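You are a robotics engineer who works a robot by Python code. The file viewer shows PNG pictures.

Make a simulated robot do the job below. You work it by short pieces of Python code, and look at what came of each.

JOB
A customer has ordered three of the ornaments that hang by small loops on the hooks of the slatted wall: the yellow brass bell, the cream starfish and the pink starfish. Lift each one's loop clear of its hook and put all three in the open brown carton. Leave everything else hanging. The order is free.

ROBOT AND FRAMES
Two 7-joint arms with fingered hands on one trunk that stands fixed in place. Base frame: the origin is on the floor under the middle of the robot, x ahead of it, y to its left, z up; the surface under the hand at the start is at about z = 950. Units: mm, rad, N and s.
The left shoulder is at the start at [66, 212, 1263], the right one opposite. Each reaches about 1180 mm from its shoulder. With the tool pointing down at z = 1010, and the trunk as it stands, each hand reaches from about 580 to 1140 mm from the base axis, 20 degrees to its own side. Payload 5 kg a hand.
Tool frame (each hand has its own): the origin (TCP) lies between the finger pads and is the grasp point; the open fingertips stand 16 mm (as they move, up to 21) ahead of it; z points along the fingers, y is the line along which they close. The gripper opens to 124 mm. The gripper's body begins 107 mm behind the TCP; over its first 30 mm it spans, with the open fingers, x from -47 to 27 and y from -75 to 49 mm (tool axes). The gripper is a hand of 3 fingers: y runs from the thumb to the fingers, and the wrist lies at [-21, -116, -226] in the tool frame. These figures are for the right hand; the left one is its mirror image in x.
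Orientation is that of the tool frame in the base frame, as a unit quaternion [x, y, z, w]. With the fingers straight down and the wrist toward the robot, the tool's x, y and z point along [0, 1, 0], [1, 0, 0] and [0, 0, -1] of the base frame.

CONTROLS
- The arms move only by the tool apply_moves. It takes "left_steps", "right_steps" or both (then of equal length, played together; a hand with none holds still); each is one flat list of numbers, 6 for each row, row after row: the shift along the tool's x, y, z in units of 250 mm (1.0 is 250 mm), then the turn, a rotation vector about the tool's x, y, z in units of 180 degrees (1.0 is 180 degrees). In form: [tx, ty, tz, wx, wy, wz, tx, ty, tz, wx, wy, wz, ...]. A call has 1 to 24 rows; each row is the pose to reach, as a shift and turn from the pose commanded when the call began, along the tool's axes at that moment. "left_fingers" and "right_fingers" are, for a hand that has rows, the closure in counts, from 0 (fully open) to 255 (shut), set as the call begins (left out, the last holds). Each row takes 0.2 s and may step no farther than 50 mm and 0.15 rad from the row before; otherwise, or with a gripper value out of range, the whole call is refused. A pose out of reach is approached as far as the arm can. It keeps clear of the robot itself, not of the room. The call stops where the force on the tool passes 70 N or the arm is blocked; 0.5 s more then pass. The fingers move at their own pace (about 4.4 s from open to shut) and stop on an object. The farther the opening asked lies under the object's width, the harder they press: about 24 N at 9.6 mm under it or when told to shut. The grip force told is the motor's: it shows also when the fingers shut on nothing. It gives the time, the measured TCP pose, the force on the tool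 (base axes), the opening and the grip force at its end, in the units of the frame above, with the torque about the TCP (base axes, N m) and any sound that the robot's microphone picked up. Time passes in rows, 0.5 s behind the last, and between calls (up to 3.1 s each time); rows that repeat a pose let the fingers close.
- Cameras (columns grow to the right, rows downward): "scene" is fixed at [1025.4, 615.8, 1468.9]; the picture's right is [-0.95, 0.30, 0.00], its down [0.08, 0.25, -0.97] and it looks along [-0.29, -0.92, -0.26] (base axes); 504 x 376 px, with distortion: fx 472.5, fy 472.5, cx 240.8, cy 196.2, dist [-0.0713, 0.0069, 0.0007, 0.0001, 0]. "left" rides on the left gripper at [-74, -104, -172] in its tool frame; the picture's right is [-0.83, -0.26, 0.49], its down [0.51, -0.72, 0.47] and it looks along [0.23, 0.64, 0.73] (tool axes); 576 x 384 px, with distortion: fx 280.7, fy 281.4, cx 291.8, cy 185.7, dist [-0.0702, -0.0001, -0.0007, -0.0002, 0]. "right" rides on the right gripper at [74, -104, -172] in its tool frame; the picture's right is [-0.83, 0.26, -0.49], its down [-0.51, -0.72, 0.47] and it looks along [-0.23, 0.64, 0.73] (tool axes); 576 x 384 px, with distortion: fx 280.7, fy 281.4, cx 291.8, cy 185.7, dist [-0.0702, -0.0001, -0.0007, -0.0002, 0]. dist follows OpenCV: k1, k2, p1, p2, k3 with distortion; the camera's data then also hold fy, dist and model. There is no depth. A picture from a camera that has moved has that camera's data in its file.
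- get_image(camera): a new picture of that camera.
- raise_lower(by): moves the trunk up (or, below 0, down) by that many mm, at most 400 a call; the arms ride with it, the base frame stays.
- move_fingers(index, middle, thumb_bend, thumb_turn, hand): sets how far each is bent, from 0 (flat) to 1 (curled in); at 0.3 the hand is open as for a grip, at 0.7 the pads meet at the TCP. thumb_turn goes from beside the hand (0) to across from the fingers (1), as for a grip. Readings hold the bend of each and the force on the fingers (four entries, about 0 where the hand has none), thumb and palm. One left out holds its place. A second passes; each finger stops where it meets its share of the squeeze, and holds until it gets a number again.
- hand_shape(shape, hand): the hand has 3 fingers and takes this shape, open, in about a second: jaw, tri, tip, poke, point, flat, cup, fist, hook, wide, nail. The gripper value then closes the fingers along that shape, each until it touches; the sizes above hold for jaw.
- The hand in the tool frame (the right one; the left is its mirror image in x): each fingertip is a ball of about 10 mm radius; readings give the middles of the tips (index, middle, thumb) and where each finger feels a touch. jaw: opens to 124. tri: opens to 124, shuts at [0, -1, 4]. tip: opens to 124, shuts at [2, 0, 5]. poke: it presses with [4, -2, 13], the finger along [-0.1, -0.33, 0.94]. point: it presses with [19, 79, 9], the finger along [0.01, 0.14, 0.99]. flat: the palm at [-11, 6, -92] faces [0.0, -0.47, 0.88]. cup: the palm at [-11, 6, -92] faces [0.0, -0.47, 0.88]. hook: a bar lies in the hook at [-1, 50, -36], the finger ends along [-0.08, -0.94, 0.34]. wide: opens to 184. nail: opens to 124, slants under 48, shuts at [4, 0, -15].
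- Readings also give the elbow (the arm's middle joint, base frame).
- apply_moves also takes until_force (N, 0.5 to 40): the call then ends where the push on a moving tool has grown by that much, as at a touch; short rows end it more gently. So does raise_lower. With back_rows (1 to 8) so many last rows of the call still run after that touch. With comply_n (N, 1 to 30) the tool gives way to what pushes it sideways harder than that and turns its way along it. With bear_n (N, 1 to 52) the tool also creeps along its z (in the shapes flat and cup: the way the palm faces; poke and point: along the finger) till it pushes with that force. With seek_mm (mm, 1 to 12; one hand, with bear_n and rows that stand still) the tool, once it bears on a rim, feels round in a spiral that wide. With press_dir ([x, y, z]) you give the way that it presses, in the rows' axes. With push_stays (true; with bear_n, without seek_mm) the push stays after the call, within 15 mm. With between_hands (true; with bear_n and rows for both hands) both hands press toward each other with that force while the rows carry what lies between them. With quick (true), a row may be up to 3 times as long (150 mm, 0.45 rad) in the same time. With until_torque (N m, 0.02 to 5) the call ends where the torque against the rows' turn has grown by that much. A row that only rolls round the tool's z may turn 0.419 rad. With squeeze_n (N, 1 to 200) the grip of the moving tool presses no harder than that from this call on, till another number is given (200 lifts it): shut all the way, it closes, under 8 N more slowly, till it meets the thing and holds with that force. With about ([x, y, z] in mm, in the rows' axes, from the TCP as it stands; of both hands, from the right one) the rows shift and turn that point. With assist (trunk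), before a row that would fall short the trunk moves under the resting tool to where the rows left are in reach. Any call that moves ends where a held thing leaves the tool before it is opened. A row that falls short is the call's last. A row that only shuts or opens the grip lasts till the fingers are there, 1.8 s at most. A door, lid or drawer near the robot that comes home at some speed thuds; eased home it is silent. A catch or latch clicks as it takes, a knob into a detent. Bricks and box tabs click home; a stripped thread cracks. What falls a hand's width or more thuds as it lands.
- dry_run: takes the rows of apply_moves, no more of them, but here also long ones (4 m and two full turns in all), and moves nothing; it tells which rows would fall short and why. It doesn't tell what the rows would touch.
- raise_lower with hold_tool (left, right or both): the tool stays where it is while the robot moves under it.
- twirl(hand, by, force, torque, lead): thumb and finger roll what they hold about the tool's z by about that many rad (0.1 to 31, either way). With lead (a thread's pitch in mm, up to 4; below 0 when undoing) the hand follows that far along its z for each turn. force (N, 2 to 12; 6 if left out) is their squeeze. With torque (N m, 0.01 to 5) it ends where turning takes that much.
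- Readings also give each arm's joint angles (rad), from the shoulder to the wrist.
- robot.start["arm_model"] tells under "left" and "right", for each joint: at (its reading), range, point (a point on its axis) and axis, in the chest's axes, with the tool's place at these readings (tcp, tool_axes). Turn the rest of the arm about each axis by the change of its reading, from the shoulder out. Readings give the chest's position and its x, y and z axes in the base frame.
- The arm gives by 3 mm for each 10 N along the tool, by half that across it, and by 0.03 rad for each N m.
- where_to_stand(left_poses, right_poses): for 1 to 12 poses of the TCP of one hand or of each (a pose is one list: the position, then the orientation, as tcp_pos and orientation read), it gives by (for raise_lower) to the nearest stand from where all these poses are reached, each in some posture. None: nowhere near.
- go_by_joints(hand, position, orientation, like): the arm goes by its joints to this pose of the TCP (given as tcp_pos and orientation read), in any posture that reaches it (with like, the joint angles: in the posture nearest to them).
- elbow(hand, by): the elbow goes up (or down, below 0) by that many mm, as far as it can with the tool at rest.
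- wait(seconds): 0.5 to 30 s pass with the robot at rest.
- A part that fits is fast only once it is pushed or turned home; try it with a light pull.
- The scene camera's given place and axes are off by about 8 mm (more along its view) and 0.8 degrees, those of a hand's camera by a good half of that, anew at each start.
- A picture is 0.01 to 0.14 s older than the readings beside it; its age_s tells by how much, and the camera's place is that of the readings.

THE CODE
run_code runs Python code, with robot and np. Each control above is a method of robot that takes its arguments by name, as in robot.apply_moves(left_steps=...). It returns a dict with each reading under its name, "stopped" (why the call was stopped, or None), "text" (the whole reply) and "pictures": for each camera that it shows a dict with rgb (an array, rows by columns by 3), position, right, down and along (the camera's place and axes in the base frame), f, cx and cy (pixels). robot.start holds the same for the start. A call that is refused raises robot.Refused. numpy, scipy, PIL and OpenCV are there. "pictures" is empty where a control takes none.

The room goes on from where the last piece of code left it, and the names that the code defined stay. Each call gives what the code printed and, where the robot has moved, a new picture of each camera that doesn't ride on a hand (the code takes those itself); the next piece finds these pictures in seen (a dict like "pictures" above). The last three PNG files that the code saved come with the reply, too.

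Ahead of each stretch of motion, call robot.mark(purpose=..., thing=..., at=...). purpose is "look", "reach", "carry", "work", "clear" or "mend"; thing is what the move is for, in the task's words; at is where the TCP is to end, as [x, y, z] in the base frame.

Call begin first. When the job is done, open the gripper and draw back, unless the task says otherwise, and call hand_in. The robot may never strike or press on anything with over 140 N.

Request:
begin()

```text
The code runs in /workdir/runs/start0.
time_s: 0.0
left_tcp_pos: [858.9, 32.7, 1440.8]
left_orientation: [0.707, 0.707, 0.0, 0.0]
left_ft_force: [0.1, 0.7, -0.2]
left_wrist_torque: [0.0, 0.0, 0.01]
left_gripper_width: 123.3
left_grasp_force: 0.0
left_shape: jaw
left_bend: [0.3, 0.3, 0.3, 0.97]
left_finger forces: [0.0, 0.0, 0.0, 0.1, 0.0, 0.0]
left_fingertips: [[-8.2, 70.7, 3.8], [15.3, 70.2, 5.5], [0.1, -72.0, 2.3]]
left_joint angles: [2.279, 0.304, -1.066, 1.185, -2.056, 1.768, -2.402]
left_elbow: [509.8, 325.1, 1403.8]
right_tcp_pos: [397.0, -451.4, 1443.7]
right_orientation: [0.707, 0.707, 0.0, 0.0]
right_ft_force: [0.3, -0.3, -0.5]
right_wrist_torque: [0.02, 0.01, 0.0]
right_gripper_width: 123.5
right_grasp_force: 0.1
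right_shape: jaw
right_bend: [0.3, 0.3, 0.3, 0.97]
right_finger forces: [0.0, 0.1, 0.0, 0.1, 0.0, 0.1]
right_fingertips: [[9.3, 70.1, 4.0], [-16.1, 72.2, 5.4], [0.1, -71.9, 1.9]]
right_joint angles: [1.124, 1.805, 0.258, 2.08, 1.923, -1.709, 0.56]
right_elbow: [18.9, -677.4, 1378.7]
trunk travel left (down, up): [-456.0, 108.0]
chest position: [48.5, 0.4, 1271.7]
chest axes: [[0.9055, 0.0002, -0.4242], [-0.0002, 1.0, 0.0], [0.4242, 0.0001, 0.9055]]
at 0 s; pictures: scene
```

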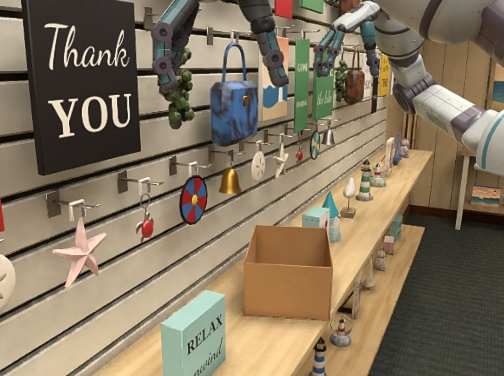

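```python
import cv2, json
from PIL import Image
print({k:v for k,v in robot.start.items() if k not in ('pictures','text')})
def save(img,name,s=2,crop=None):
    a=np.asarray(img)
    if crop: a=a[crop[1]:crop[3],crop[0]:crop[2]]
    a=cv2.resize(a,None,fx=s,fy=s,interpolation=cv2.INTER_CUBIC)
    Image.fromarray(a).save(name)
P0={}
for c in ('scene','left','right'):
    r=robot.get_image(camera=c)
    p=r['pictures'][c]; P0[c]=p
    print(c,{k:v for k,v in p.items() if k!='rgb'})
    save(p['rgb'],c+'0.png',3 if c=='scene' else 2.5)
```

```text
{'stopped': None, 'time_s': 0.0, 'left_tcp_pos': [858.9, 32.7, 1440.8], 'left_orientation': [0.707, 0.707, 0.0, 0.0], 'left_ft_force': [0.1, 0.7, -0.2], 'left_wrist_torque': [0.0, 0.0, 0.01], 'left_gripper_width': 123.3, 'left_grasp_force': 0.0, 'left_shape': 'jaw', 'left_bend': [0.3, 0.3, 0.3, 0.97], 'left_finger forces': [0.0, 0.0, 0.0, 0.1, 0.0, 0.0], 'left_fingertips': [[-8.2, 70.7, 3.8], [15.3, 70.2, 5.5], [0.1, -72.0, 2.3]], 'left_joint angles': [2.279, 0.304, -1.066, 1.185, -2.056, 1.768, -2.402], 'left_elbow': [509.8, 325.1, 1403.8], 'right_tcp_pos': [397.0, -451.4, 1443.7], 'right_orientation': [0.707, 0.707, 0.0, 0.0], 'right_ft_force': [0.3, -0.3, -0.5], 'right_wrist_torque': [0.02, 0.01, 0.0], 'right_gripper_width': 123.5, 'right_grasp_force': 0.1, 'right_shape': 'jaw', 'right_bend': [0.3, 0.3, 0.3, 0.97], 'right_finger forces': [0.0, 0.1, 0.0, 0.1, 0.0, 0.1], 'right_fingertips': [[9.3, 70.1, 4.0], [-16.1, 72.2, 5.4], [0.1, -71.9, 1.9]], 'right_joint angles': [1.124, 1.805, 0.258, 2.08, 1.923, -1.709, 0.56], 'right_elbow': [18.9, -677.4, 1378.7], 'trunk travel left (down, up)': [-456.0, 108.0], 'chest position': [48.5, 0.4, 1271.7], 'chest axes': [[0.9055, 0.0002, -0.4242], [-0.0002, 1.0, 0.0], [0.4242, 0.0001, 0.9055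]], 'arm_model': {'left': {'at': [2.27888, 0.30404, -1.06657, 1.18455, -2.056, 1.76732, -2.40175], 'range': [[-1.15192, 2.96706], [-0.40143, 2.56563], [-2.56563, 2.56563], [0.03491, 2.51327], [-2.86234, 2.86234], [-2.00713, 2.00713], [-3.00197, 3.00197]], 'point': [[20.0, 127.9, 0.0], [20.0, 211.7, 0.0], [124.0, 254.7, 89.0], [362.6, 324.9, 316.1], [411.8, 252.8, 432.9], [461.8, 54.2, 652.6], [510.4, 54.3, 626.8]], 'axis': [[0.0, -1.0, 0.0], [-0.6503, 0.0, 0.7596], [-0.7248, -0.2993, -0.6205], [0.6793, -0.4609, -0.5711], [-0.1665, 0.6611, -0.7316], [0.3154, 0.7387, 0.5957], [-0.8837, -0.0001, 0.468]], 'slides': [False, False, False, False, False, False, False], 'tcp': [662.3, 32.9, 497.5], 'tool_axes': [[-0.0002, 1.0, -0.0002], [0.9056, 0.0002, 0.4241], [0.4241, -0.0001, -0.9056]]}, 'right': {'at': [1.12417, 1.80502, 0.25848, 2.08043, 1.92388, -1.70885, 0.5599], 'range': [[-1.15192, 2.96706], [-0.40143, 2.56563], [-2.56563, 2.56563], [0.03491, 2.51327], [-2.86234, 2.86234], [-2.00713, 2.00713], [-3.00197, 3.00197]], 'point': [[20.0, -128.0, 0.0], [20.0, -211.7, 0.0], [-10.1, -351.3, 14.4], [-73.2, -674.9, 83.1], [-38.1, -630.0, 217.3], [43.2, -472.0, 459.4], [91.8, -472.0, 433.6]], 'axis': [[0.0, -1.0, 0.0], [-0.432, 0.0, -0.9019], [-0.2094, -0.9727, 0.1003], [-0.9585, 0.2244, 0.1757], [0.2709, 0.5263, 0.806], [0.2485, -0.8472, 0.4696], [0.8838, -0.0001, -0.4678]], 'slides': [False, False, False, False, False, False, False], 'tcp': [243.8, -450.7, 304.3], 'tool_axes': [[-0.0001, 1.0, -0.0003], [0.9055, 0.0002, 0.4244], [0.4244, -0.0002, -0.9055]]}}}
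scene {'position': array([1025.4,  615.8, 1468.9]), 'right': array([-0.9541,  0.2994,  0.    ]), 'down': array([ 0.0782,  0.249 , -0.9653]), 'along': array([-0.289, -0.921, -0.261]), 'f': 472.5, 'cx': 240.8, 'cy': 196.2, 'fy': 472.5, 'dist': array([-0.0713,  0.0069,  0.0007,  0.0001,  0.    ]), 'model': 'radial', 'age_s': 0.082}
left {'position': array([ 756.7,  -40.6, 1613.1]), 'right': array([-0.2619, -0.8307, -0.4913]), 'down': array([-0.7224,  0.5063, -0.471 ]), 'along': array([ 0.64  ,  0.2315, -0.7327]), 'f': 280.7, 'cx': 291.8, 'cy': 185.7, 'fy': 281.4, 'dist': array([-0.0702, -0.0001, -0.0007, -0.0002,  0.    ]), 'model': 'radial', 'age_s': 0.015}
right {'position': array([ 293.9, -377.5, 1614.4]), 'right': array([ 0.2613, -0.8301,  0.4926]), 'down': array([-0.7214, -0.5071, -0.4717]), 'along': array([ 0.6413, -0.2322, -0.7313]), 'f': 280.7, 'cx': 291.8, 'cy': 185.7, 'fy': 281.4, 'dist': array([-0.0702, -0.0001, -0.0007, -0.0002,  0.    ]), 'model': 'radial', 'age_s': 0.041}
at 0 s; pictures: scene0.png, left0.png, right0.png
```

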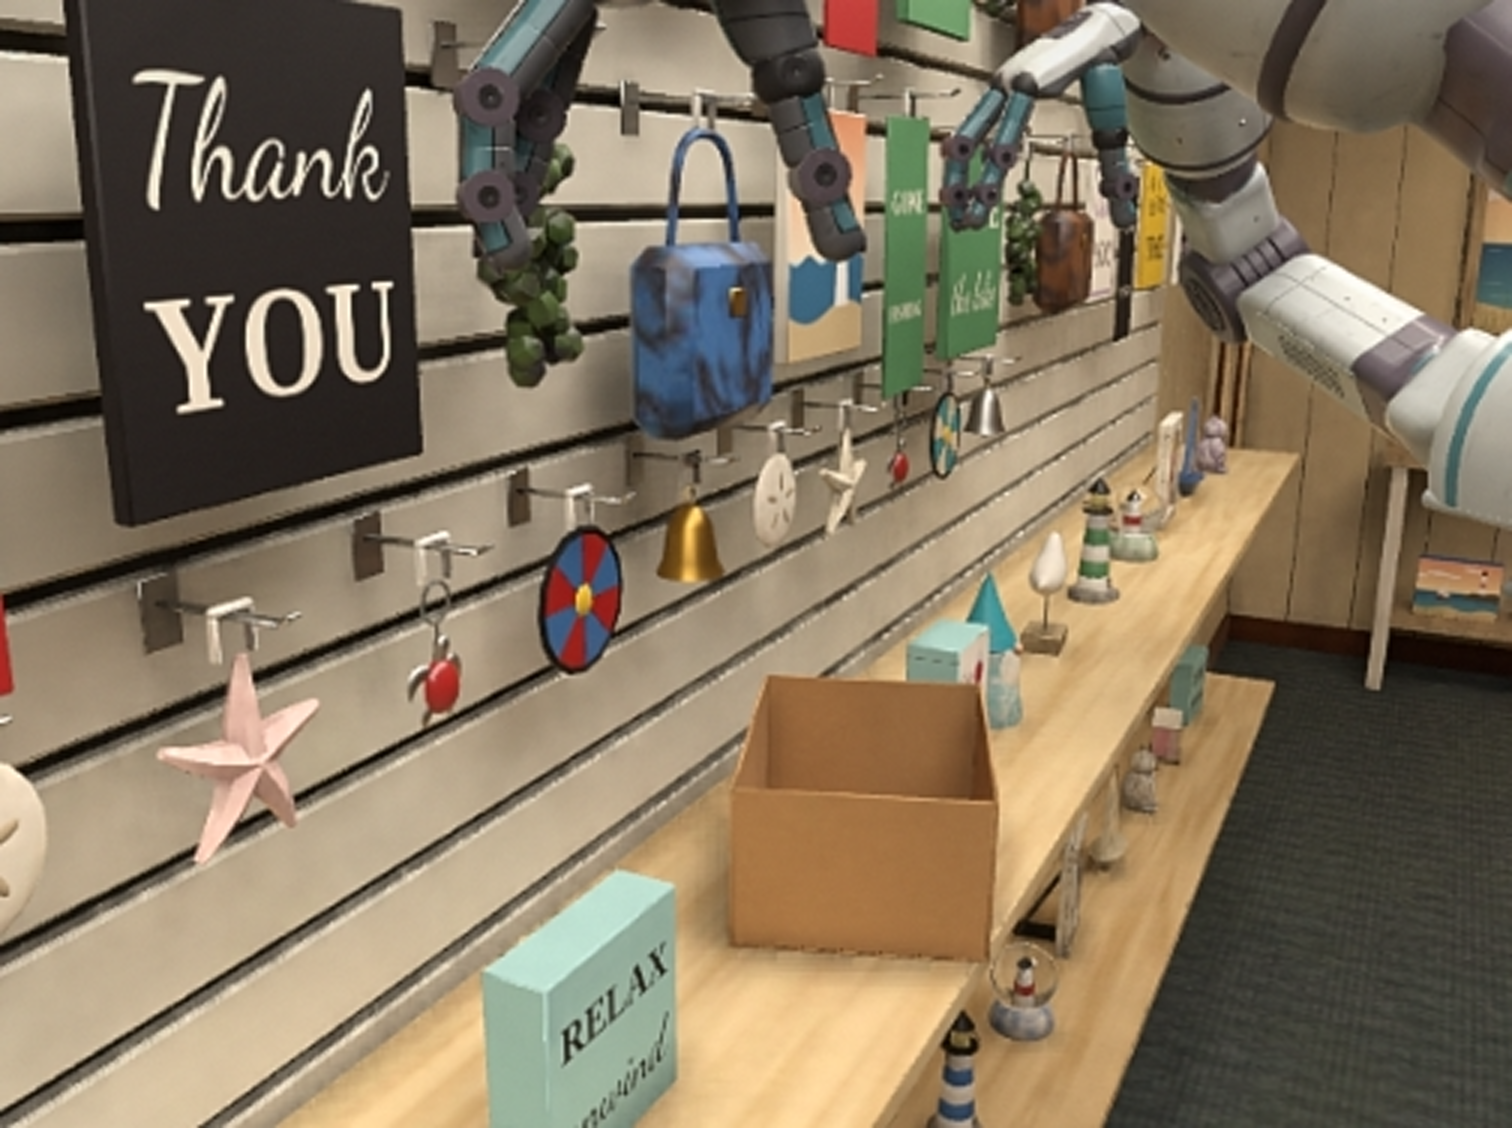

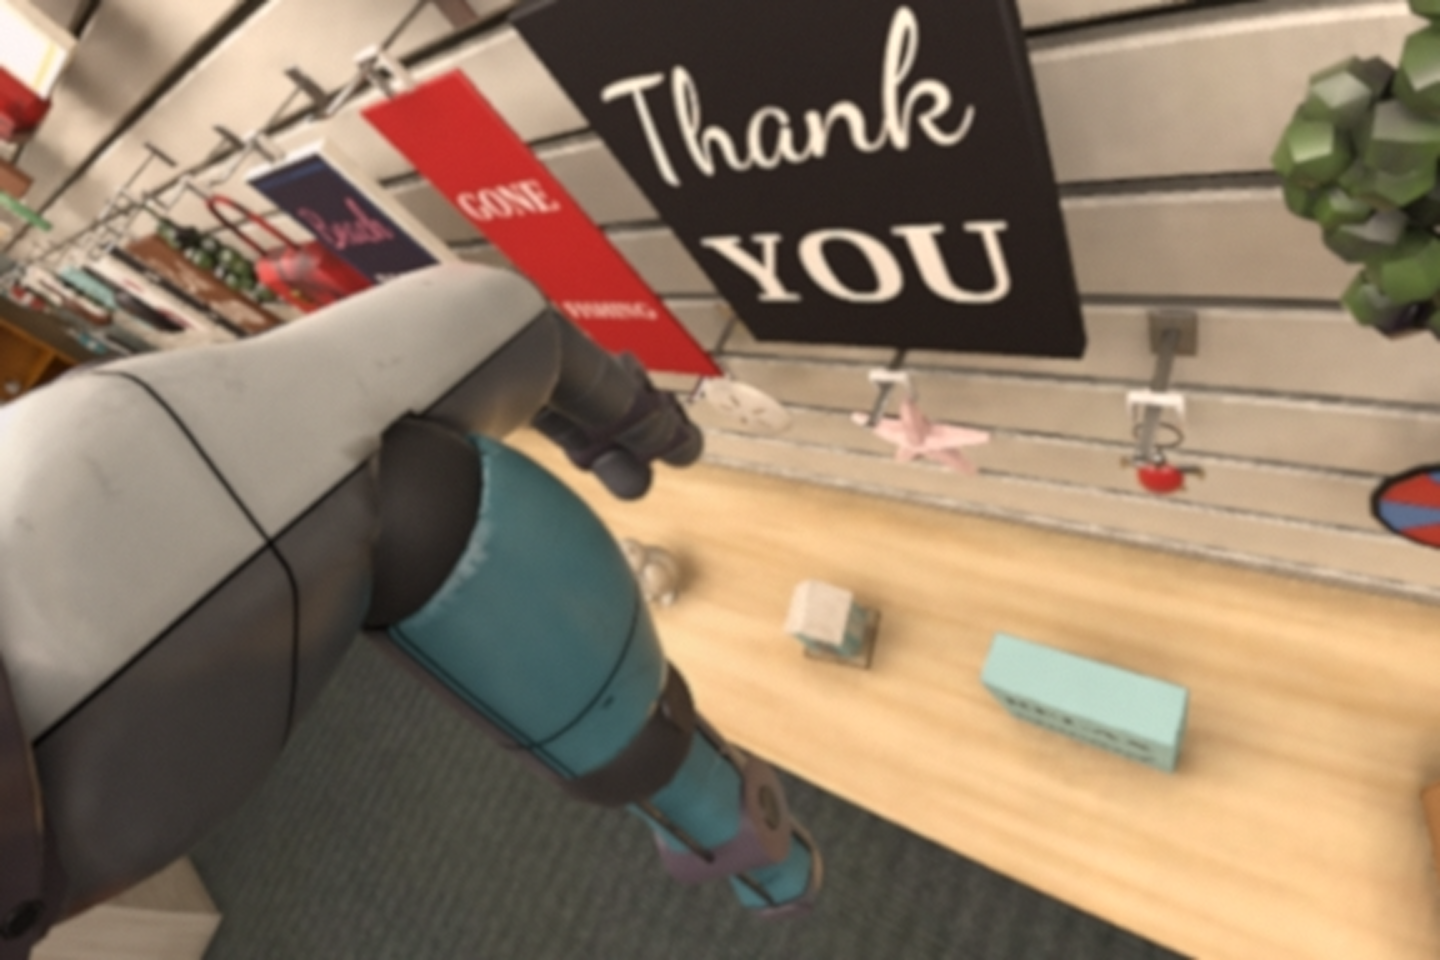

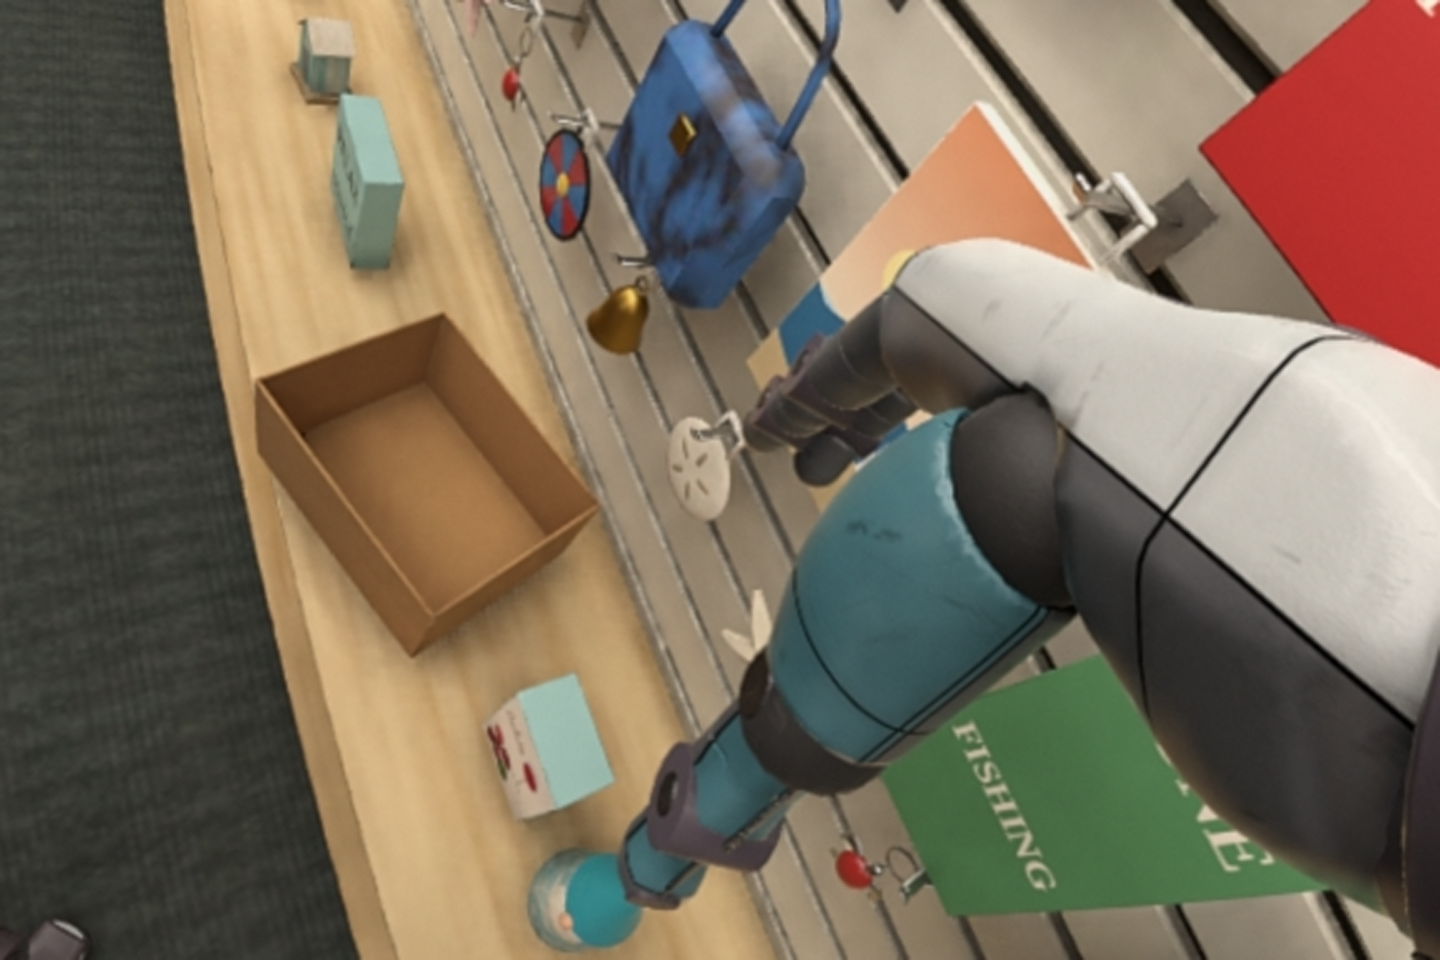

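```python
from scipy.spatial.transform import Rotation as Rot
np.set_printoptions(precision=3,suppress=True,linewidth=160)
def Kd(p): return np.array([[p['f'],0,p['cx']],[0,p.get('fy',p['f']),p['cy']],[0,0,1.]]), np.array(p['dist'],float)
def Rc(p):
    M=np.array([p['right'],p['down'],p['along']],float).T
    u,s,vt=np.linalg.svd(M); return u@vt
def ray(p,uv):
    K,d=Kd(p)
    n=cv2.undistortPoints(np.array([[uv]],float),K,d,None,None,None)[0,0] if False else cv2.undistortPointsIter(np.array([[uv]],float),K,d,None,None,(3,50,1e-9))[0,0]
    v=Rc(p)@np.array([n[0],n[1],1.]); return np.array(p['position'],float), v/np.linalg.norm(v)
def proj(p,X):
    K,d=Kd(p); X=np.atleast_2d(np.array(X,float))
    Y=(X-np.array(p['position']))@Rc(p)
    return cv2.projectPoints(Y,np.zeros(3),np.zeros(3),K,d)[0][:,0]
def tri(*obs):
    A=np.zeros((3,3));b=np.zeros(3);rs=[]
    for p,uv in obs:
        o,v=ray(p,uv);M=np.eye(3)-np.outer(v,v);A+=M;b+=M@o;rs.append((o,v))
    X=np.linalg.solve(A,b)
    return X,[round(float(np.linalg.norm(np.cross(X-o,v))),1) for o,v in rs]
def hit(p,uv,n,d):
    o,v=ray(p,uv);n=np.array(n,float);return o+v*(d-n@o)/(n@v)
def S(u,v,s=3,o=(0,0)): return ((u+.5)/s-.5+o[0],(v+.5)/s-.5+o[1])
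sc,L,R=P0['scene'],P0['left'],P0['right']
for n,obs in dict(
 pink=[(sc,S(255,760)),(L,S(918,440,2.5))],
 pinkhooktip=[(sc,S(298,616)),(L,S(856,417,2.5))],
 crab=[(sc,S(441,686)),(L,S(1160,479,2.5)),(R,S(511,84,2.5))],
 wheel=[(sc,S(583,600)),(R,S(563,184,2.5))],
 belltop=[(sc,S(692,503)),(R,S(636,289,2.5))],
 dollar=[(sc,S(775,498)),(R,S(697,468,2.5))],
 crab2=[(sc,S(900,466)),(R,S(853,868,2.5))],
 boxA=[(sc,S(733,789)),(R,S(443,315,2.5))],
 boxB=[(sc,S(997,802)),(R,S(257,381,2.5))],
 boxC=[(sc,S(979,685)),(R,S(432,617,2.5))],
 boxD=[(sc,S(769,677)),(R,S(598,506,2.5))],
 boxBb=[(sc,S(989,958)),(R,S(259,452,2.5))],
 relax=[(sc,S(620,871)),(R,S(402,182,2.5)),(L,S(1188,688,2.5))],
 bagclasp=[(sc,S(738,300)),(R,S(683,133,2.5))],
 crabplate=[(sc,S(368,545)),(L,S(1172,332,2.5))],
 thanksBR=[(sc,S(421,453)),(L,S(1083,356,2.5))],
 thanksBL=[(sc,S(133,524)),(L,S(757,339,2.5))],
).items(): print(n,*tri(*obs))
save(sc['rgb'],'a.png',8,(35,175,135,300))
save(sc['rgb'],'b.png',9,(195,115,345,205))
save(L['rgb'],'c.png',10,(320,120,420,200))
```

```text
pink [1046.004  -46.553 1212.067] [6.5, 6.5]
pinkhooktip [1023.477  -21.499 1290.263] [3.0, 3.0]
crab [ 944.217 -159.969 1196.026] [11.1, 8.5, 6.6]
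wheel [ 838.507 -272.163 1211.478] [8.1, 8.1]
belltop [ 731.597 -376.607 1248.787] [9.6, 9.6]
dollar [ 627.262 -483.043 1225.976] [10.1, 10.1]
crab2 [ 419.105 -686.145 1208.438] [10.4, 10.4]
boxA [ 743.882 -237.594 1080.29 ] [7.7, 7.7]
boxB [ 583.825 -164.967 1082.798] [4.0, 4.0]
boxC [ 486.717 -373.652 1085.941] [7.1, 7.1]
boxD [ 644.967 -446.91  1083.362] [7.9, 7.9]
boxBb [ 584.599 -163.593  966.541] [3.1, 3.1]
relax [ 853.342 -117.658 1089.839] [7.5, 5.6, 6.1]
bagclasp [ 705.408 -351.323 1397.071] [10.3, 10.3]
crabplate [ 977.988 -185.463 1279.974] [8.2, 8.2]
thanksBR [ 951.33  -125.448 1340.975] [7.9, 7.9]
thanksBL [1083.141    4.678 1337.93 ] [8.6, 8.6]
at 0 s; pictures: a.png, b.png, c.png
```

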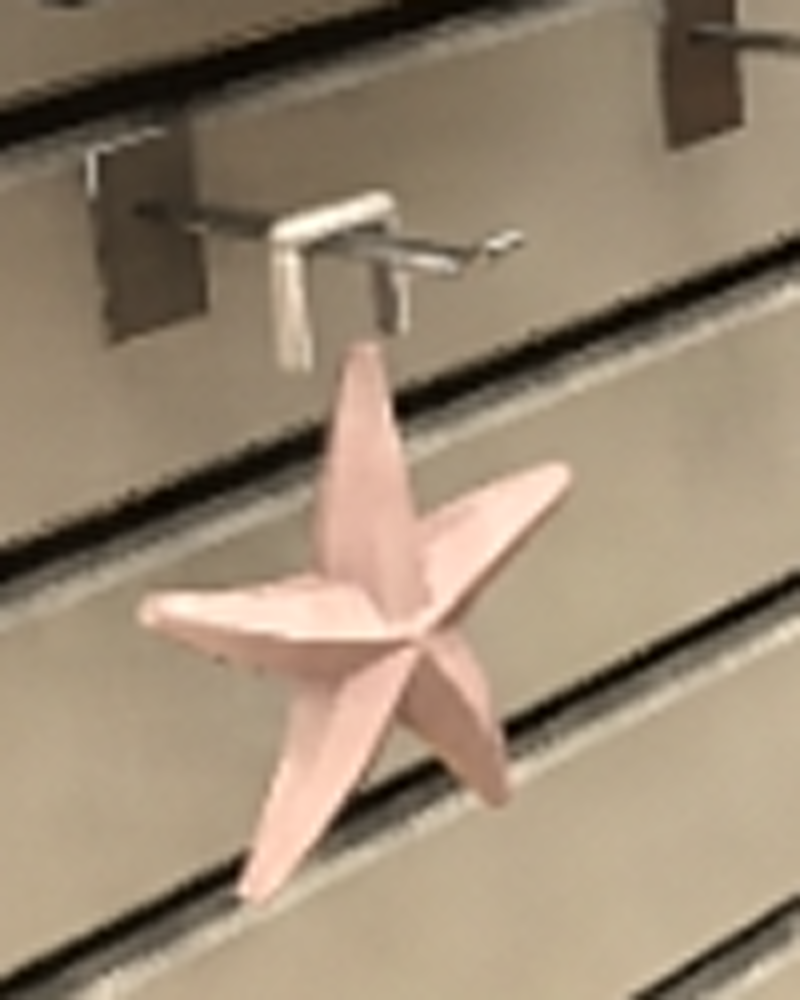

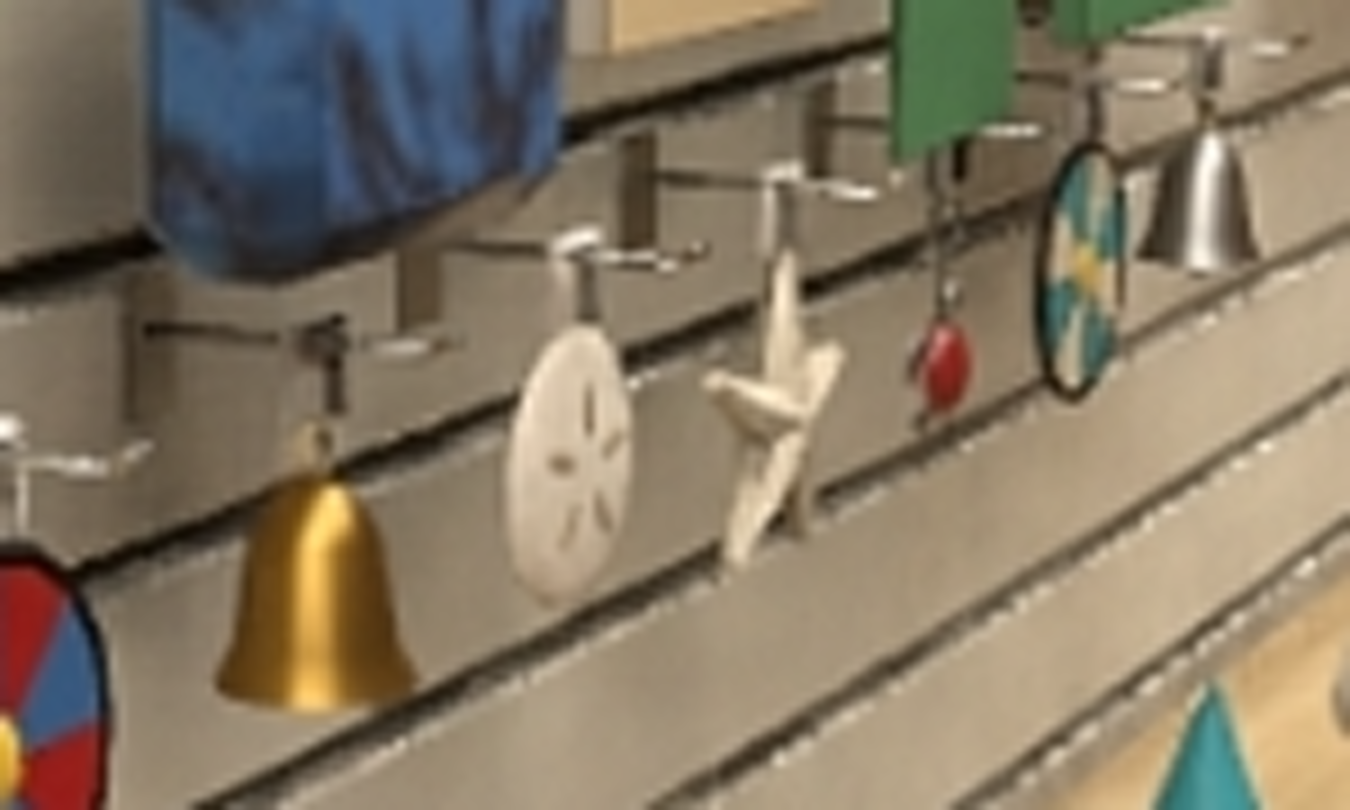

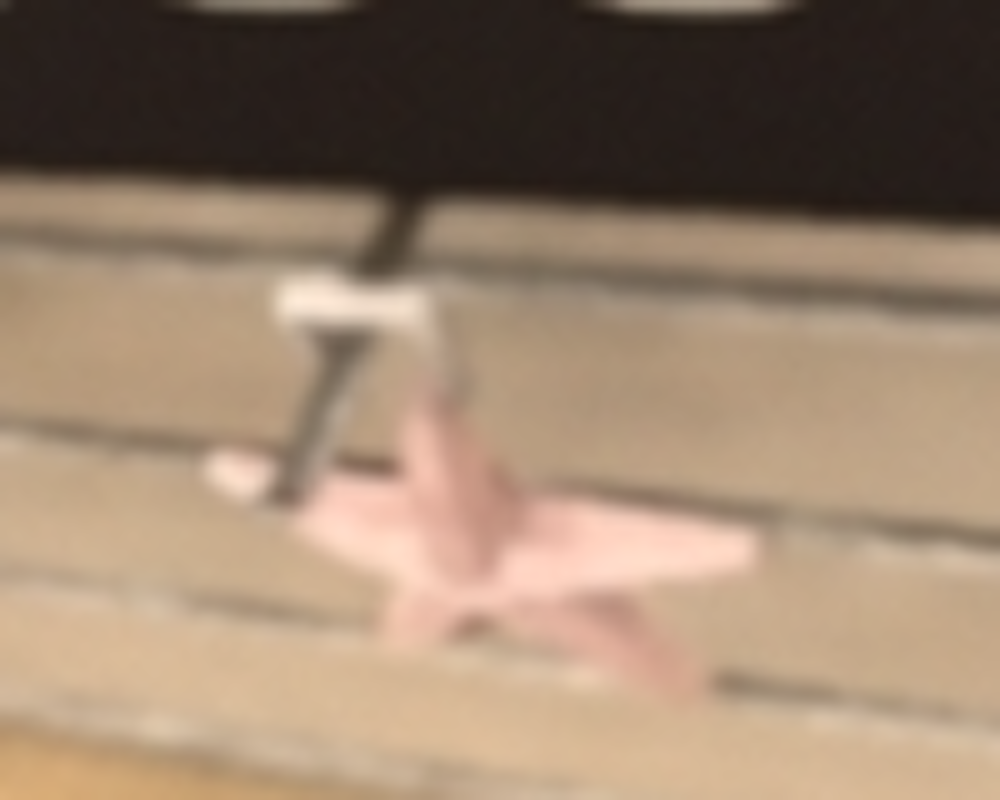

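```python
def pose(r,h): return np.array(r[h+'_tcp_pos'],float), Rot.from_quat(r[h+'_orientation']).as_matrix()
def tips(r,h):
    p,M=pose(r,h); return p+np.array(r[h+'_fingertips'])@M.T
def zoom(p,name,crop,s,pts=(),circ=(),grid=10,gamma=1.0):
    a=np.asarray(p['rgb'])[crop[1]:crop[3],crop[0]:crop[2]]
    if gamma!=1: a=(255*(a/255.)**gamma).astype(np.uint8)
    a=cv2.resize(a,None,fx=s,fy=s,interpolation=cv2.INTER_CUBIC).copy()
    T=lambda uv:(int(round((uv[0]-crop[0]+.5)*s-.5)),int(round((uv[1]-crop[1]+.5)*s-.5)))
    if grid:
        for u in range(-(-crop[0]//grid)*grid,crop[2],grid):
            x=T((u,0))[0]; cv2.line(a,(x,0),(x,8),(255,255,0),1); cv2.putText(a,str(u),(x-12,22),0,.4,(255,255,0),1)
        for v in range(-(-crop[1]//grid)*grid,crop[3],grid):
            y=T((0,v))[1]; cv2.line(a,(0,y),(8,y),(255,255,0),1); cv2.putText(a,str(v),(10,y+4),0,.4,(255,255,0),1)
    for X in pts: cv2.drawMarker(a,T(proj(p,X)[0]),(0,255,0),cv2.MARKER_CROSS,10,1)
    for X,rad in circ:
        o=np.array(p['position']);v=(X-o)/np.linalg.norm(X-o);e1=np.cross(v,[0,0,1.]);e1/=np.linalg.norm(e1);e2=np.cross(v,e1)
        c=[T(q) for q in proj(p,[X+rad*(np.cos(t)*e1+np.sin(t)*e2) for t in np.linspace(0,2*np.pi,40)])]
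        cv2.polylines(a,[np.array(c,np.int32)],True,(0,255,0),1)
    Image.fromarray(a).save(name)
st=robot.start
zoom(sc,'a.png',(140,30,400,110),6,circ=[(t,10) for h in('left','right') for t in tips(st,h)],gamma=.7)
zoom(L,'b.png',(200,130,380,384),4,circ=[(t,10) for t in tips(st,'left')],gamma=.7)
zoom(R,'c.png',(220,130,400,384),4,circ=[(t,10) for t in tips(st,'right')],gamma=.7)
```

```text
at 0 s; pictures: a.png, b.png, c.png
```

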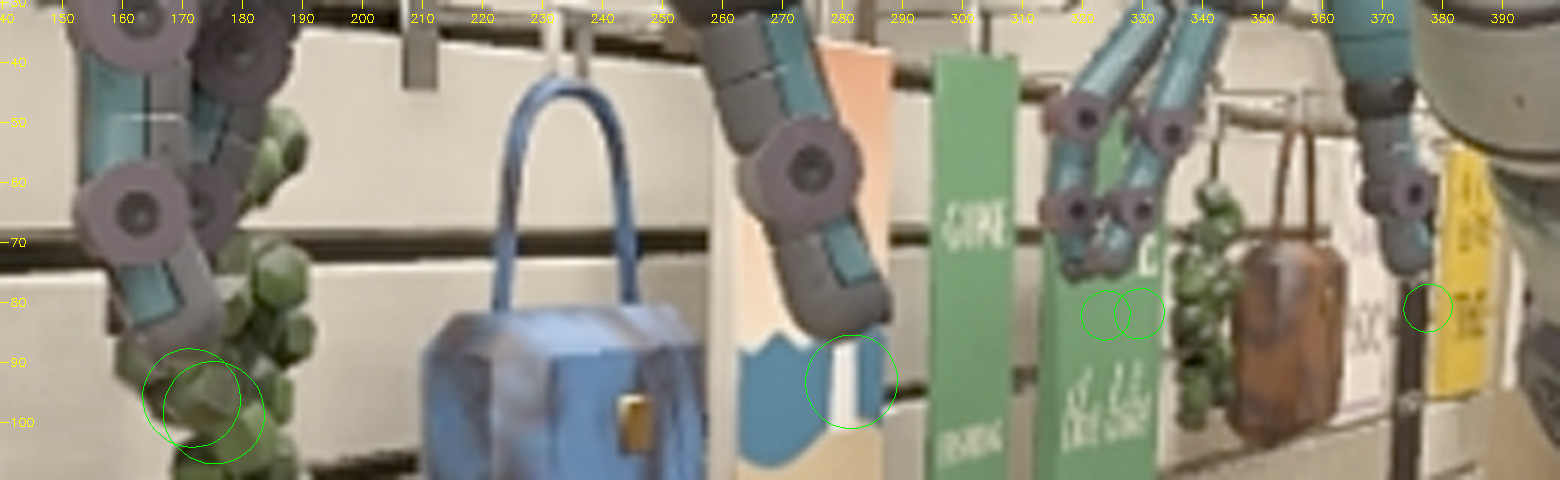

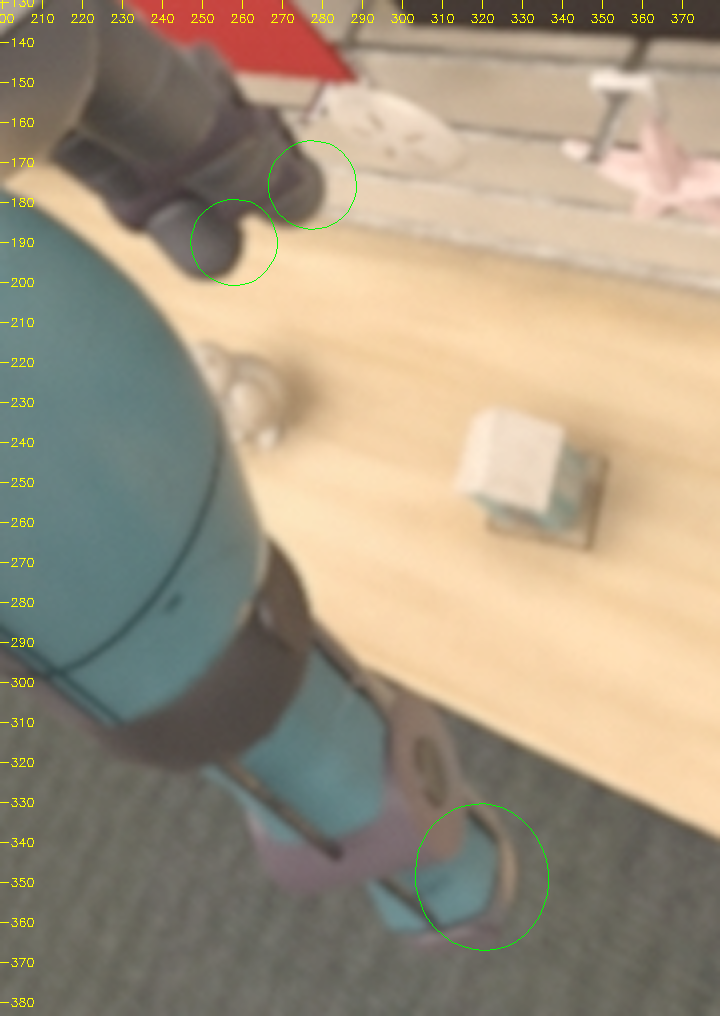

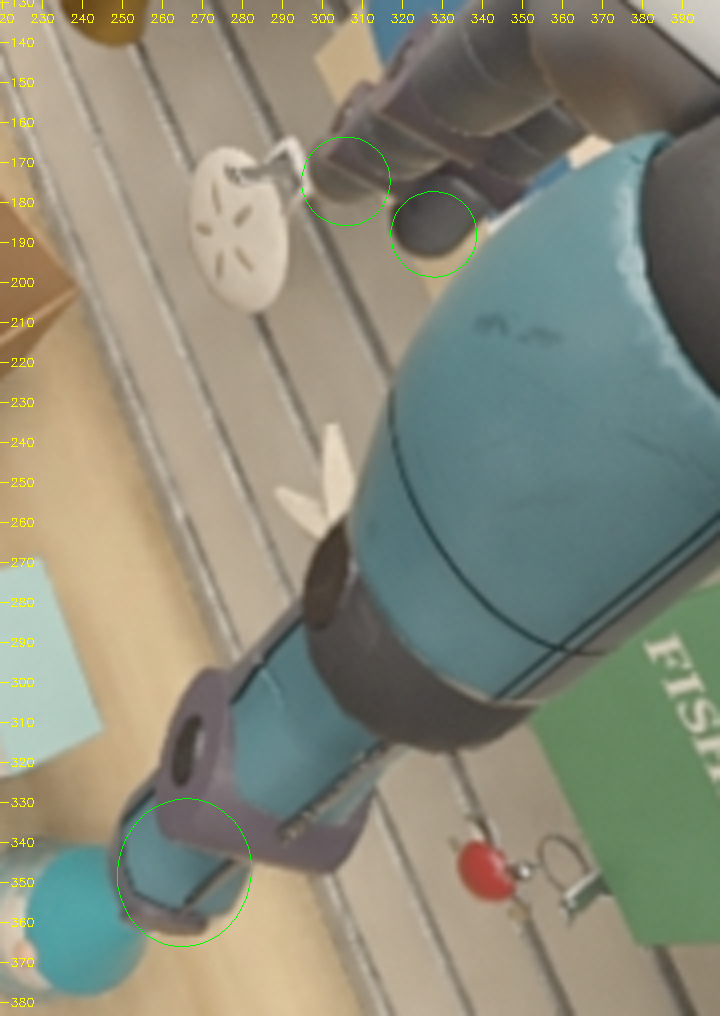

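```python
from scipy.optimize import least_squares
for c in P0: P0[c]['cam']=c
COR={c:np.zeros(6) for c in P0}
def fix(p,cor=None):
    c=(cor or COR)[p['cam']]; M=Rc(p); q=dict(p)
    q['position']=np.array(p['position'])+M@c[:3]
    M2=M@Rot.from_rotvec(c[3:]).as_matrix()
    q['right'],q['down'],q['along']=M2.T
    return q
OBS=dict(
 pink=[(sc,S(420,635,8,(35,175))),(L,S(475,592,10,(320,120)))],
 pinkL=[(sc,S(145,610,8,(35,175))),(L,S(212,466,10,(320,120)))],
 pinkR=[(sc,S(565,473,8,(35,175))),(L,S(752,548,10,(320,120)))],
 pinkBR=[(sc,S(500,798,8,(35,175))),(L,S(700,688,10,(320,120))),(R,S(472,36,2.5))],
 pinkloop=[(sc,S(333,218,8,(35,175))),(L,S(352,302,10,(320,120)))],
 crab=[(sc,S(441,686)),(L,S(1160,479,2.5)),(R,S(511,84,2.5))],
 crabloop=[(sc,S(433,538)),(L,S(1156,400,2.5))],
 wheel=[(sc,S(583,600)),(R,S(563,184,2.5))],
 belltop=[(sc,S(692,503)),(R,S(636,289,2.5))],
 dollar=[(sc,S(775,498)),(R,S(697,468,2.5))],
 crab2=[(sc,S(900,466)),(R,S(853,868,2.5))],
 creamL=[(sc,S(708,378,9,(195,115))),(R,(302.5,236))],
 creamBL=[(sc,S(735,565,9,(195,115))),(R,(289,252))],
 boxA=[(sc,S(733,789)),(R,S(443,315,2.5))],
 boxB=[(sc,S(997,802)),(R,S(257,381,2.5))],
 boxC=[(sc,S(979,685)),(R,S(432,617,2.5))],
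 boxD=[(sc,S(769,677)),(R,S(598,506,2.5))],
 boxBb=[(sc,S(989,958)),(R,S(259,452,2.5))],
 relax=[(sc,S(620,871)),(R,S(402,182,2.5)),(L,S(1188,688,2.5))],
 relax2=[(sc,S(484,970)),(R,S(379,98,2.5)),(L,S(998,633,2.5))],
 relax3=[(sc,S(546,991)),(R,S(341,95,2.5)),(L,S(982,677,2.5))],
 relax4=[(sc,S(675,886)),(R,S(365,181,2.5)),(L,S(1181,739,2.5))],
 bagclasp=[(sc,S(738,300)),(R,S(683,133,2.5))],
 crabplate=[(sc,S(368,545)),(L,S(1172,332,2.5))],
 thanksBR=[(sc,S(421,453)),(L,S(1083,356,2.5))],
 thanksBL=[(sc,S(133,524)),(L,S(757,339,2.5))],
)
tl,tr=tips(st,'left'),tips(st,'right')
KN=[(sc,(167.5,83.5),tl[0],2),(sc,(279,79.5),tl[2],2),(sc,(320,73),tr[0],1.5),(sc,(325,72.5),tr[1],1.5),(sc,(374.5,72),tr[2],1.5),
    (L,(271,176),tl[0],2.5),(L,(250.5,189.5),tl[1],2.5),(L,(312,349),tl[2],4),
    (R,(307,171),tr[0],2.5),(R,(327,184),tr[1],2.5),(R,(264,346),tr[2],4)]
SAMEZ=[['boxA','boxB','boxC','boxD'],['relax','relax2','relax3','relax4'],['thanksBR','thanksBL'],['pinkloop','crabloop']]
def bundle(verbose=True):
    global COR,PT
    names=list(OBS); cams=['scene','left','right']
    x0=np.concatenate([COR[c] for c in cams]+[tri(*[(fix(p),uv) for p,uv in OBS[n]])[0] for n in names])
    def un(x): return {c:x[6*i:6*i+6] for i,c in enumerate(cams)},{n:x[18+3*i:21+3*i] for i,n in enumerate(names)}
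    def res(x):
        cor,pt=un(x); r=[]; cache={}
        def F(p):
            if id(p) not in cache: cache[id(p)]=fix(p,cor)
            return cache[id(p)]
        for c in cams:
            k=1 if c=='scene' else .6
            r+=list(cor[c][:3]/(np.array([7,7,11])*k))+list(cor[c][3:]/(0.012*k))
        for n in names:
            for p,uv in OBS[n]: r+=list((proj(F(p),pt[n])[0]-uv)/.7)
        for p,uv,X,s in KN: r+=list((proj(F(p),X)[0]-uv)/s)
        for g in SAMEZ:
            z=np.array([pt[n][2] for n in g]); r+=list((z-z.mean())/.7)
        return np.array(r)
    s=least_squares(res,x0,loss='soft_l1',x_scale=np.array(([5]*3+[.01]*3)*3+[5]*(3*len(names))),max_nfev=30)
    COR,PT=un(s.x)
    for c in cams: print(c,COR[c][:3],np.degrees(COR[c][3:]))
    if verbose:
        for n in names: print(n,PT[n].round(1),[round(float(np.linalg.norm(proj(fix(p),PT[n])[0]-uv)),1) for p,uv in OBS[n]])
        print([ (proj(fix(p),X)[0]-uv).round(1).tolist() for p,uv,X,s in KN])
bundle()
```

```text
scene [-1.409  9.563 14.9  ] [-0.481  0.601 -0.018]
left [ 4.213 -0.387 -2.905] [0.207 0.242 0.171]
right [1.011 2.662 0.822] [ 0.06  -0.179 -0.136]
pink [1039.2  -49.8 1198.1] [0.3, 0.3]
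pinkL [1081.2  -22.6 1217.8] [0.5, 1.2]
pinkR [1011.   -90.8 1211. ] [0.0, 0.0]
pinkBR [1028.   -76.  1153.2] [0.0, 0.3, 0.4]
pinkloop [1046.9  -56.4 1273.5] [0.2, 0.2]
crab [ 940.6 -161.6 1187.8] [0.5, 0.7, 0.3]
crabloop [ 940.3 -161.6 1273.6] [0.7, 0.5]
wheel [ 835.3 -268.6 1200.5] [0.1, 0.1]
belltop [ 728.8 -373.9 1236.3] [0.2, 0.1]
dollar [ 624.3 -481.6 1211.9] [0.1, 0.1]
crab2 [ 413.8 -690.5 1190.7] [0.3, 0.2]
creamL [ 552.9 -555.2 1216.7] [0.7, 0.4]
creamBL [ 542.6 -562.  1159. ] [0.4, 0.3]
boxA [ 742.2 -233.1 1069.3] [0.5, 0.7]
boxB [ 583.7 -159.2 1069.5] [0.1, 0.1]
boxC [ 484.2 -371.1 1069.4] [0.4, 0.3]
boxD [ 642.1 -444.6 1069.4] [0.3, 0.3]
boxBb [ 583.3 -158.6  953.9] [0.4, 0.4]
relax [ 850.4 -118.7 1080.4] [0.3, 0.3, 0.3]
relax2 [ 941.7  -31.4 1080.5] [0.5, 0.3, 0.7]
relax3 [ 916.1   -4.7 1080.3] [0.3, 0.7, 0.7]
relax4 [ 824.3  -95.7 1080.2] [1.2, 0.6, 1.5]
bagclasp [ 702.3 -349.6 1384.8] [0.1, 0.1]
crabplate [ 974.5 -194.9 1265.1] [0.2, 0.2]
thanksBR [ 948.4 -133.1 1326.9] [0.3, 0.1]
thanksBL [1079.9   -0.8 1327.1] [0.1, 0.2]
[[-1.7, -2.4], [-0.3, -0.4], [6.3, -0.6], [-4.4, 0.3], [0.3, -0.1], [1.0, 1.4], [2.3, 2.1], [-0.1, -1.5], [-1.2, 1.2], [0.8, 1.6], [0.2, -2.0]]
at 0 s; pictures: none, as the robot has not moved
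```

```python
KN[2]=(sc,(325,72.5),tr[0],1.5);KN[3]=(sc,(320,73),tr[1],1.5)
bundle(False)
nW=np.array([1,-1,0])/2**.5; aW=np.array([1,1,0])/2**.5; zW=np.array([0,0,1.])
WM=np.array([nW,aW,zW]).T
def W(n,a,z): return WM@np.array([n,a,z],float)
def toW(X): return (np.array(X)@WM).round(1)
for n in PT: print(n,toW(PT[n]))
f=fix(sc)
a0=toW(PT['pinkloop'])[1]; n0=toW(PT['pinkloop'])[0]
print('hook')
for uv in [(140,208),(270,228),(380,248),(462,264),(520,238)]: print(toW(hit(f,S(*uv,8,(35,175)),aW,a0)))
print('loop/star')
for uv in [(285,237),(383,202),(297,368),(392,332),(365,343),(568,472),(500,800),(255,900),(142,610),(322,575),(418,518),(455,625),(398,718),(298,682)]: print(uv,toW(hit(f,S(*uv,8,(35,175)),nW,n0)))
zoom(f,'a.png',(200,135,260,200),16,gamma=.8)
zoom(f,'b.png',(255,120,305,185),16,gamma=.9)
zoom(fix(R),'c.png',(225,90,285,150),14,gamma=.8)
```

```text
scene [-1.804  9.831 14.948] [-0.452  0.65   0.029]
left [ 4.253 -0.307 -3.03 ] [0.224 0.243 0.199]
right [1.016 2.65  0.715] [ 0.045 -0.203 -0.092]
pink [ 769.9  699.4 1198.4]
pinkL [ 780.5  748.3 1218. ]
pinkR [ 779.   650.5 1211.3]
pinkBR [ 780.5  673.  1153.5]
pinkloop [ 780.   700.1 1273.7]
crab [ 779.2  550.6 1188. ]
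crabloop [ 779.   550.4 1273.8]
wheel [ 780.3  400.5 1200.8]
belltop [ 779.3  250.7 1236.6]
dollar [ 781.4  100.7 1212.2]
crab2 [ 779.9 -195.5 1191.2]
creamL [ 782.8   -1.7 1217.1]
creamBL [ 780.4  -13.8 1159.4]
boxA [ 689.3  359.9 1069.6]
boxB [ 525.   300.3 1069.7]
boxC [ 604.3   80.  1069.6]
boxD [ 767.9  139.6 1069.7]
boxBb [524.3 300.5 954.1]
relax [ 685.1  517.4 1080.7]
relax2 [ 688.   643.6 1080.8]
relax3 [ 651.1  644.4 1080.5]
relax4 [ 650.4  515.1 1080.4]
bagclasp [ 743.4  248.9 1385.1]
crabplate [ 826.6  551.1 1265.4]
thanksBR [ 764.6  576.3 1327.1]
thanksBL [ 764.2  762.8 1327.3]
hook
[ 828.6  700.1 1269.2]
[ 796.   700.1 1269.9]
[ 769.7  700.1 1269.9]
[ 750.8  700.1 1269.7]
[ 737.   700.1 1276.2]
loop/star
(285, 237) [ 780.   711.5 1273.4]
(383, 202) [ 780.   688.6 1273.8]
(297, 368) [ 780.   711.7 1250. ]
(392, 332) [ 780.   689.3 1250.1]
(365, 343) [ 780.   695.8 1249.9]
(568, 472) [ 780.   648.6 1210.7]
(500, 800) [ 780.   673.5 1153.5]
(255, 900) [ 780.   733.4 1159. ]
(142, 610) [ 780.   750.  1219.1]
(322, 575) [ 780.   710.8 1211.6]
(418, 518) [ 780.   687.2 1214.4]
(455, 625) [ 780.   680.7 1191.3]
(398, 718) [ 780.   696.6 1179.1]
(298, 682) [ 780.   718.6 1194.4]
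at 0 s; pictures: a.png, b.png, c.png
```

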